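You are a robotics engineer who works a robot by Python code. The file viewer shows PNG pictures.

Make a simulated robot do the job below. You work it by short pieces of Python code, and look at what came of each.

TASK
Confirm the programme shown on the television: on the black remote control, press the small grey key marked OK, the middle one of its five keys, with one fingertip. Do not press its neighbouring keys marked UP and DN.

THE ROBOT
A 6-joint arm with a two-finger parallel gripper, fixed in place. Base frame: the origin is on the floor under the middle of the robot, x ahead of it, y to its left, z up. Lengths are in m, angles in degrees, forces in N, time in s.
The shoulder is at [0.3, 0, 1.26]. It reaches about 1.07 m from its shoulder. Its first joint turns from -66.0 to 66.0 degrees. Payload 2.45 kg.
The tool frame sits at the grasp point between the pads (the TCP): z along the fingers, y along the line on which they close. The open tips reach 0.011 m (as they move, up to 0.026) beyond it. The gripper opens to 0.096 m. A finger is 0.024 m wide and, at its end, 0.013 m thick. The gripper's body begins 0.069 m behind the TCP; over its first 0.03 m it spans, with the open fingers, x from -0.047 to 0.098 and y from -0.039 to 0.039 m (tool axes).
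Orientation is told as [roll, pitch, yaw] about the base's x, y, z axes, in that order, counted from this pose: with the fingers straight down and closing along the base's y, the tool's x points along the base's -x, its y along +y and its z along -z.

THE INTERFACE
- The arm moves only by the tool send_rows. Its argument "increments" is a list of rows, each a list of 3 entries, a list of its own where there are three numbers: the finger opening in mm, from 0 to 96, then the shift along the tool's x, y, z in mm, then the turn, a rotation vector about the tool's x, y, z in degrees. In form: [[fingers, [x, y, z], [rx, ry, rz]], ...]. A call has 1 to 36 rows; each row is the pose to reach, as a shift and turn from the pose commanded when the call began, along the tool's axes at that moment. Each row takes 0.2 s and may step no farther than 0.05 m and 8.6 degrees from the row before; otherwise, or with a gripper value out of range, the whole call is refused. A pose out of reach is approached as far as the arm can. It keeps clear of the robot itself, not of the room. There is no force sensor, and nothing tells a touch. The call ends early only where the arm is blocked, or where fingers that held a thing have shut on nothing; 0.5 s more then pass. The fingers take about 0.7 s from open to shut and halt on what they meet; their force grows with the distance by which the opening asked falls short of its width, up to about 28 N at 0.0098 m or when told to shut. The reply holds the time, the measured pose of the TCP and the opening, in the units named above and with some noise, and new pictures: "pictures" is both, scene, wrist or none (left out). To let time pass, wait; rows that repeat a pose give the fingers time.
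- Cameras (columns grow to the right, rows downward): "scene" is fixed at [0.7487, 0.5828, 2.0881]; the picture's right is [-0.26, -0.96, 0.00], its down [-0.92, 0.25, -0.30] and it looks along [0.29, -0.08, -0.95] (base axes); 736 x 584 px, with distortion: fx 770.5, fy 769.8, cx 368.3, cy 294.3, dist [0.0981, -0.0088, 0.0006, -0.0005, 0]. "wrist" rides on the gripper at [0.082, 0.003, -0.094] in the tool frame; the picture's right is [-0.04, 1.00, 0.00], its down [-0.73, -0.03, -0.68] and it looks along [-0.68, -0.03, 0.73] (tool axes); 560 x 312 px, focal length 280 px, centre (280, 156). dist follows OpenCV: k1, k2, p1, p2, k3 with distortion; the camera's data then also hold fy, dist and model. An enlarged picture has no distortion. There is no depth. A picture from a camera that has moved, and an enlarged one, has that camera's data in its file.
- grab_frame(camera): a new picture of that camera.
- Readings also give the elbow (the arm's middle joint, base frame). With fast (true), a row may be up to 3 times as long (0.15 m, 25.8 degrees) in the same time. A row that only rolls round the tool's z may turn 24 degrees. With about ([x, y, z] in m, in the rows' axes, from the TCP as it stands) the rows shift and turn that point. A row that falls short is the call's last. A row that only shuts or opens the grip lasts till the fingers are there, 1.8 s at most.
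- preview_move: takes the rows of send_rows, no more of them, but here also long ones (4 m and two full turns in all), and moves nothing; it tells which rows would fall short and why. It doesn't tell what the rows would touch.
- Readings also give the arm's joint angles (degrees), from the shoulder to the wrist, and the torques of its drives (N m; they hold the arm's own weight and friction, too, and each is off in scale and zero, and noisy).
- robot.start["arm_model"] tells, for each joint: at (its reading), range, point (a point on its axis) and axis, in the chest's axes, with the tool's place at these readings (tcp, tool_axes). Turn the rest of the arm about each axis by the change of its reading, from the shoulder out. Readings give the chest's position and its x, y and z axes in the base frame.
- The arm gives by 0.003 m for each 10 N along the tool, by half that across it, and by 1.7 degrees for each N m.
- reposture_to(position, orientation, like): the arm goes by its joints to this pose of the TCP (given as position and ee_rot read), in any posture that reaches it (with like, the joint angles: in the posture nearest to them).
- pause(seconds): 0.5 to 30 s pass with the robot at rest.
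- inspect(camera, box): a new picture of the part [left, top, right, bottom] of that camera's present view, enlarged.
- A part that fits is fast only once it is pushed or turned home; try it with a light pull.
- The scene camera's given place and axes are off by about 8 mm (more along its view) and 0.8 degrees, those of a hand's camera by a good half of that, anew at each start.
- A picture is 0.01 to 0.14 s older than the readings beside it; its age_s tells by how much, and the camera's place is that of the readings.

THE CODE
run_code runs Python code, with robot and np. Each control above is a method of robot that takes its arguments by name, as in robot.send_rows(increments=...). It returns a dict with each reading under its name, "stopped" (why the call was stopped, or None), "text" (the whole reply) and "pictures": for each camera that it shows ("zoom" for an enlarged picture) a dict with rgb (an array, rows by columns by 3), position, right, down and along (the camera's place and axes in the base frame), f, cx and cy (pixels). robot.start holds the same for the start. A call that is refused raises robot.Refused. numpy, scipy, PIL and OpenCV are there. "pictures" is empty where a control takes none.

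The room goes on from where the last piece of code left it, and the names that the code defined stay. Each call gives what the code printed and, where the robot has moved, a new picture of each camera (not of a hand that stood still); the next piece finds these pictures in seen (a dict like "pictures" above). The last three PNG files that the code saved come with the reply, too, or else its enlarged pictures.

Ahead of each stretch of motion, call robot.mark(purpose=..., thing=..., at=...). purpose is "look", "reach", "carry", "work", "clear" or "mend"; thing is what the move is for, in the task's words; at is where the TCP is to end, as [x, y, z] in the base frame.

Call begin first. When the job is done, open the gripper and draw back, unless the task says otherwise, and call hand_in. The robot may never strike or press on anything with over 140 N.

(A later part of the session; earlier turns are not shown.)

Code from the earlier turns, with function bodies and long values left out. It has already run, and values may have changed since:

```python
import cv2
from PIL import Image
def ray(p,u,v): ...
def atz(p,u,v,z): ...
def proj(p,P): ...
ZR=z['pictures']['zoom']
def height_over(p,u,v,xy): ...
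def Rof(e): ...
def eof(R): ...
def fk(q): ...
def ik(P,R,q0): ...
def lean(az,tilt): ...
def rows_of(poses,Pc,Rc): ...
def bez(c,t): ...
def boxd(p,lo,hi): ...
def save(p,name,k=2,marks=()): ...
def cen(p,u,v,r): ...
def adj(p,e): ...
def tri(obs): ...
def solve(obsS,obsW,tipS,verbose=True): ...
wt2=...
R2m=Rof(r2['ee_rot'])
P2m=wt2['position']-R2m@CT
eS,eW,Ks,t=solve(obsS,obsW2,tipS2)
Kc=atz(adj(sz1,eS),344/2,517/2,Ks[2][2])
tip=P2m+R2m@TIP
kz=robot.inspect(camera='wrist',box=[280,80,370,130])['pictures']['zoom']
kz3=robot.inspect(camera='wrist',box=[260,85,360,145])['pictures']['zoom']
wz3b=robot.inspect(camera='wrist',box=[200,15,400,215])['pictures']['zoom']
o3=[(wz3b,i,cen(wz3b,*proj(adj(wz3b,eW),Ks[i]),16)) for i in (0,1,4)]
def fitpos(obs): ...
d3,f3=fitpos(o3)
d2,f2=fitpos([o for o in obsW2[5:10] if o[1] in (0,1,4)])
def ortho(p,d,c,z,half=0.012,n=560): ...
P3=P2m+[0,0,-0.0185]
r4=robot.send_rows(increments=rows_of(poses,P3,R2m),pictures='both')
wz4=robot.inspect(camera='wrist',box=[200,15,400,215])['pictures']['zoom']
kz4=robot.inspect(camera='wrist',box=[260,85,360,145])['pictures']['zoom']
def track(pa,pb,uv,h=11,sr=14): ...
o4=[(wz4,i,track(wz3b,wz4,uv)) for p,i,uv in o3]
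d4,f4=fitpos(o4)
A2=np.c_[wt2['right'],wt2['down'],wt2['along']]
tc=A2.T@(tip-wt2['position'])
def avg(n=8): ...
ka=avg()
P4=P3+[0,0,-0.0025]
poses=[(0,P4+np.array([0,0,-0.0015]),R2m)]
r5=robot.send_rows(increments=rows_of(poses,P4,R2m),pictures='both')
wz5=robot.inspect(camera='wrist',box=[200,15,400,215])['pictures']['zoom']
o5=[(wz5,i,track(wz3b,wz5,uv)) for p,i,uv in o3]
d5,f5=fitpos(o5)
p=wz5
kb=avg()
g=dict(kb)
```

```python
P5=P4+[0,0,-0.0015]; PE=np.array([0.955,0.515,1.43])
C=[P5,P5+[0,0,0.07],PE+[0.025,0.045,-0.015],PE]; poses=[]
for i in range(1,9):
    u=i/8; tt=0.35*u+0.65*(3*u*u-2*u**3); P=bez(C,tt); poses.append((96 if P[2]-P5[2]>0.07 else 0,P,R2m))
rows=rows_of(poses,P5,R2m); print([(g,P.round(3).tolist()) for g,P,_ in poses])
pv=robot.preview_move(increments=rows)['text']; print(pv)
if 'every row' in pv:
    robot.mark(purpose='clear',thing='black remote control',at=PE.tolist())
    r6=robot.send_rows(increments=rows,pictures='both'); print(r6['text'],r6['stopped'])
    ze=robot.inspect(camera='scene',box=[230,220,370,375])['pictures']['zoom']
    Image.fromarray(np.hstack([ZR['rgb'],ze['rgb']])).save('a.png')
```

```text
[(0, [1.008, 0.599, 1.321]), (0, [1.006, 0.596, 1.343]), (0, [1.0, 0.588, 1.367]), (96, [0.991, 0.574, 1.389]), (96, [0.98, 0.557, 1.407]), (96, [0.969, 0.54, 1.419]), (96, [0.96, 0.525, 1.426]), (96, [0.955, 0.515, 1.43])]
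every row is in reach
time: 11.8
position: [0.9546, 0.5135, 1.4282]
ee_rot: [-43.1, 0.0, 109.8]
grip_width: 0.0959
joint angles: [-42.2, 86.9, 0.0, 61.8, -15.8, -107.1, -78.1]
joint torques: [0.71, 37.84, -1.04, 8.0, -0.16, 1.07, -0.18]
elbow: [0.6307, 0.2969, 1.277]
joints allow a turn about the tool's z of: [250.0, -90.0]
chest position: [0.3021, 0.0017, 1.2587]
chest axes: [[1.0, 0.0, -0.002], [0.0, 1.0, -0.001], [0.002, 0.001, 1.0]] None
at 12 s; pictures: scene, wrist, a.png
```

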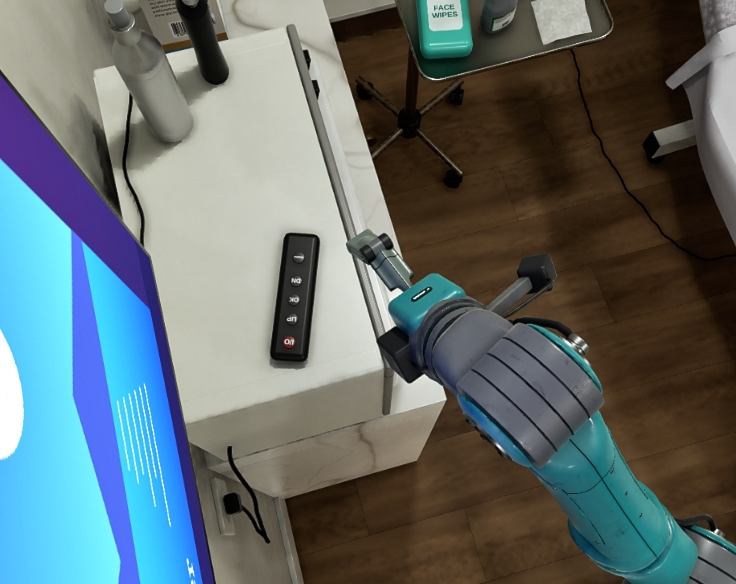

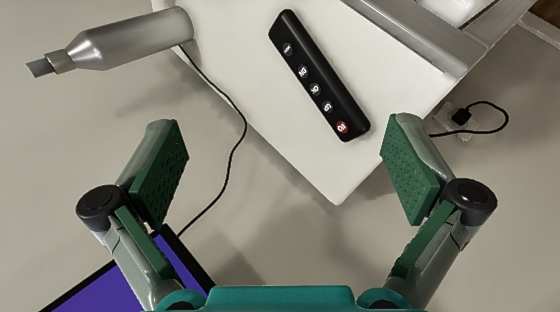

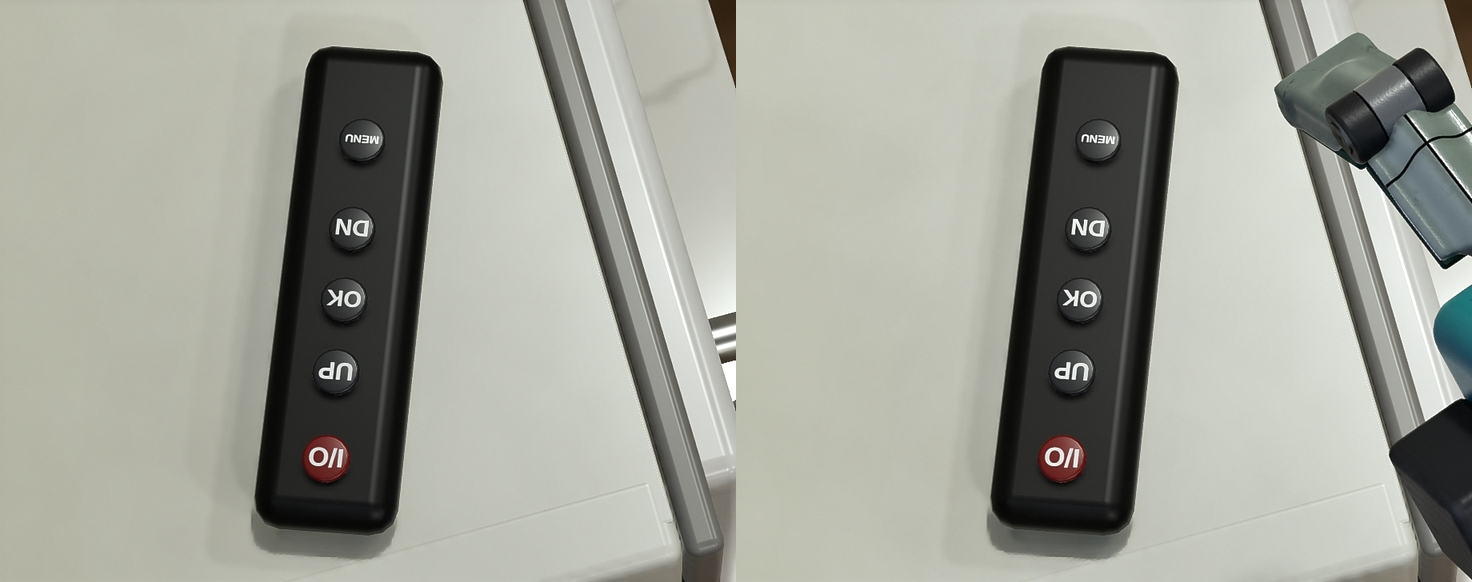

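Request:
hand_in()

```text
Handed in.
```

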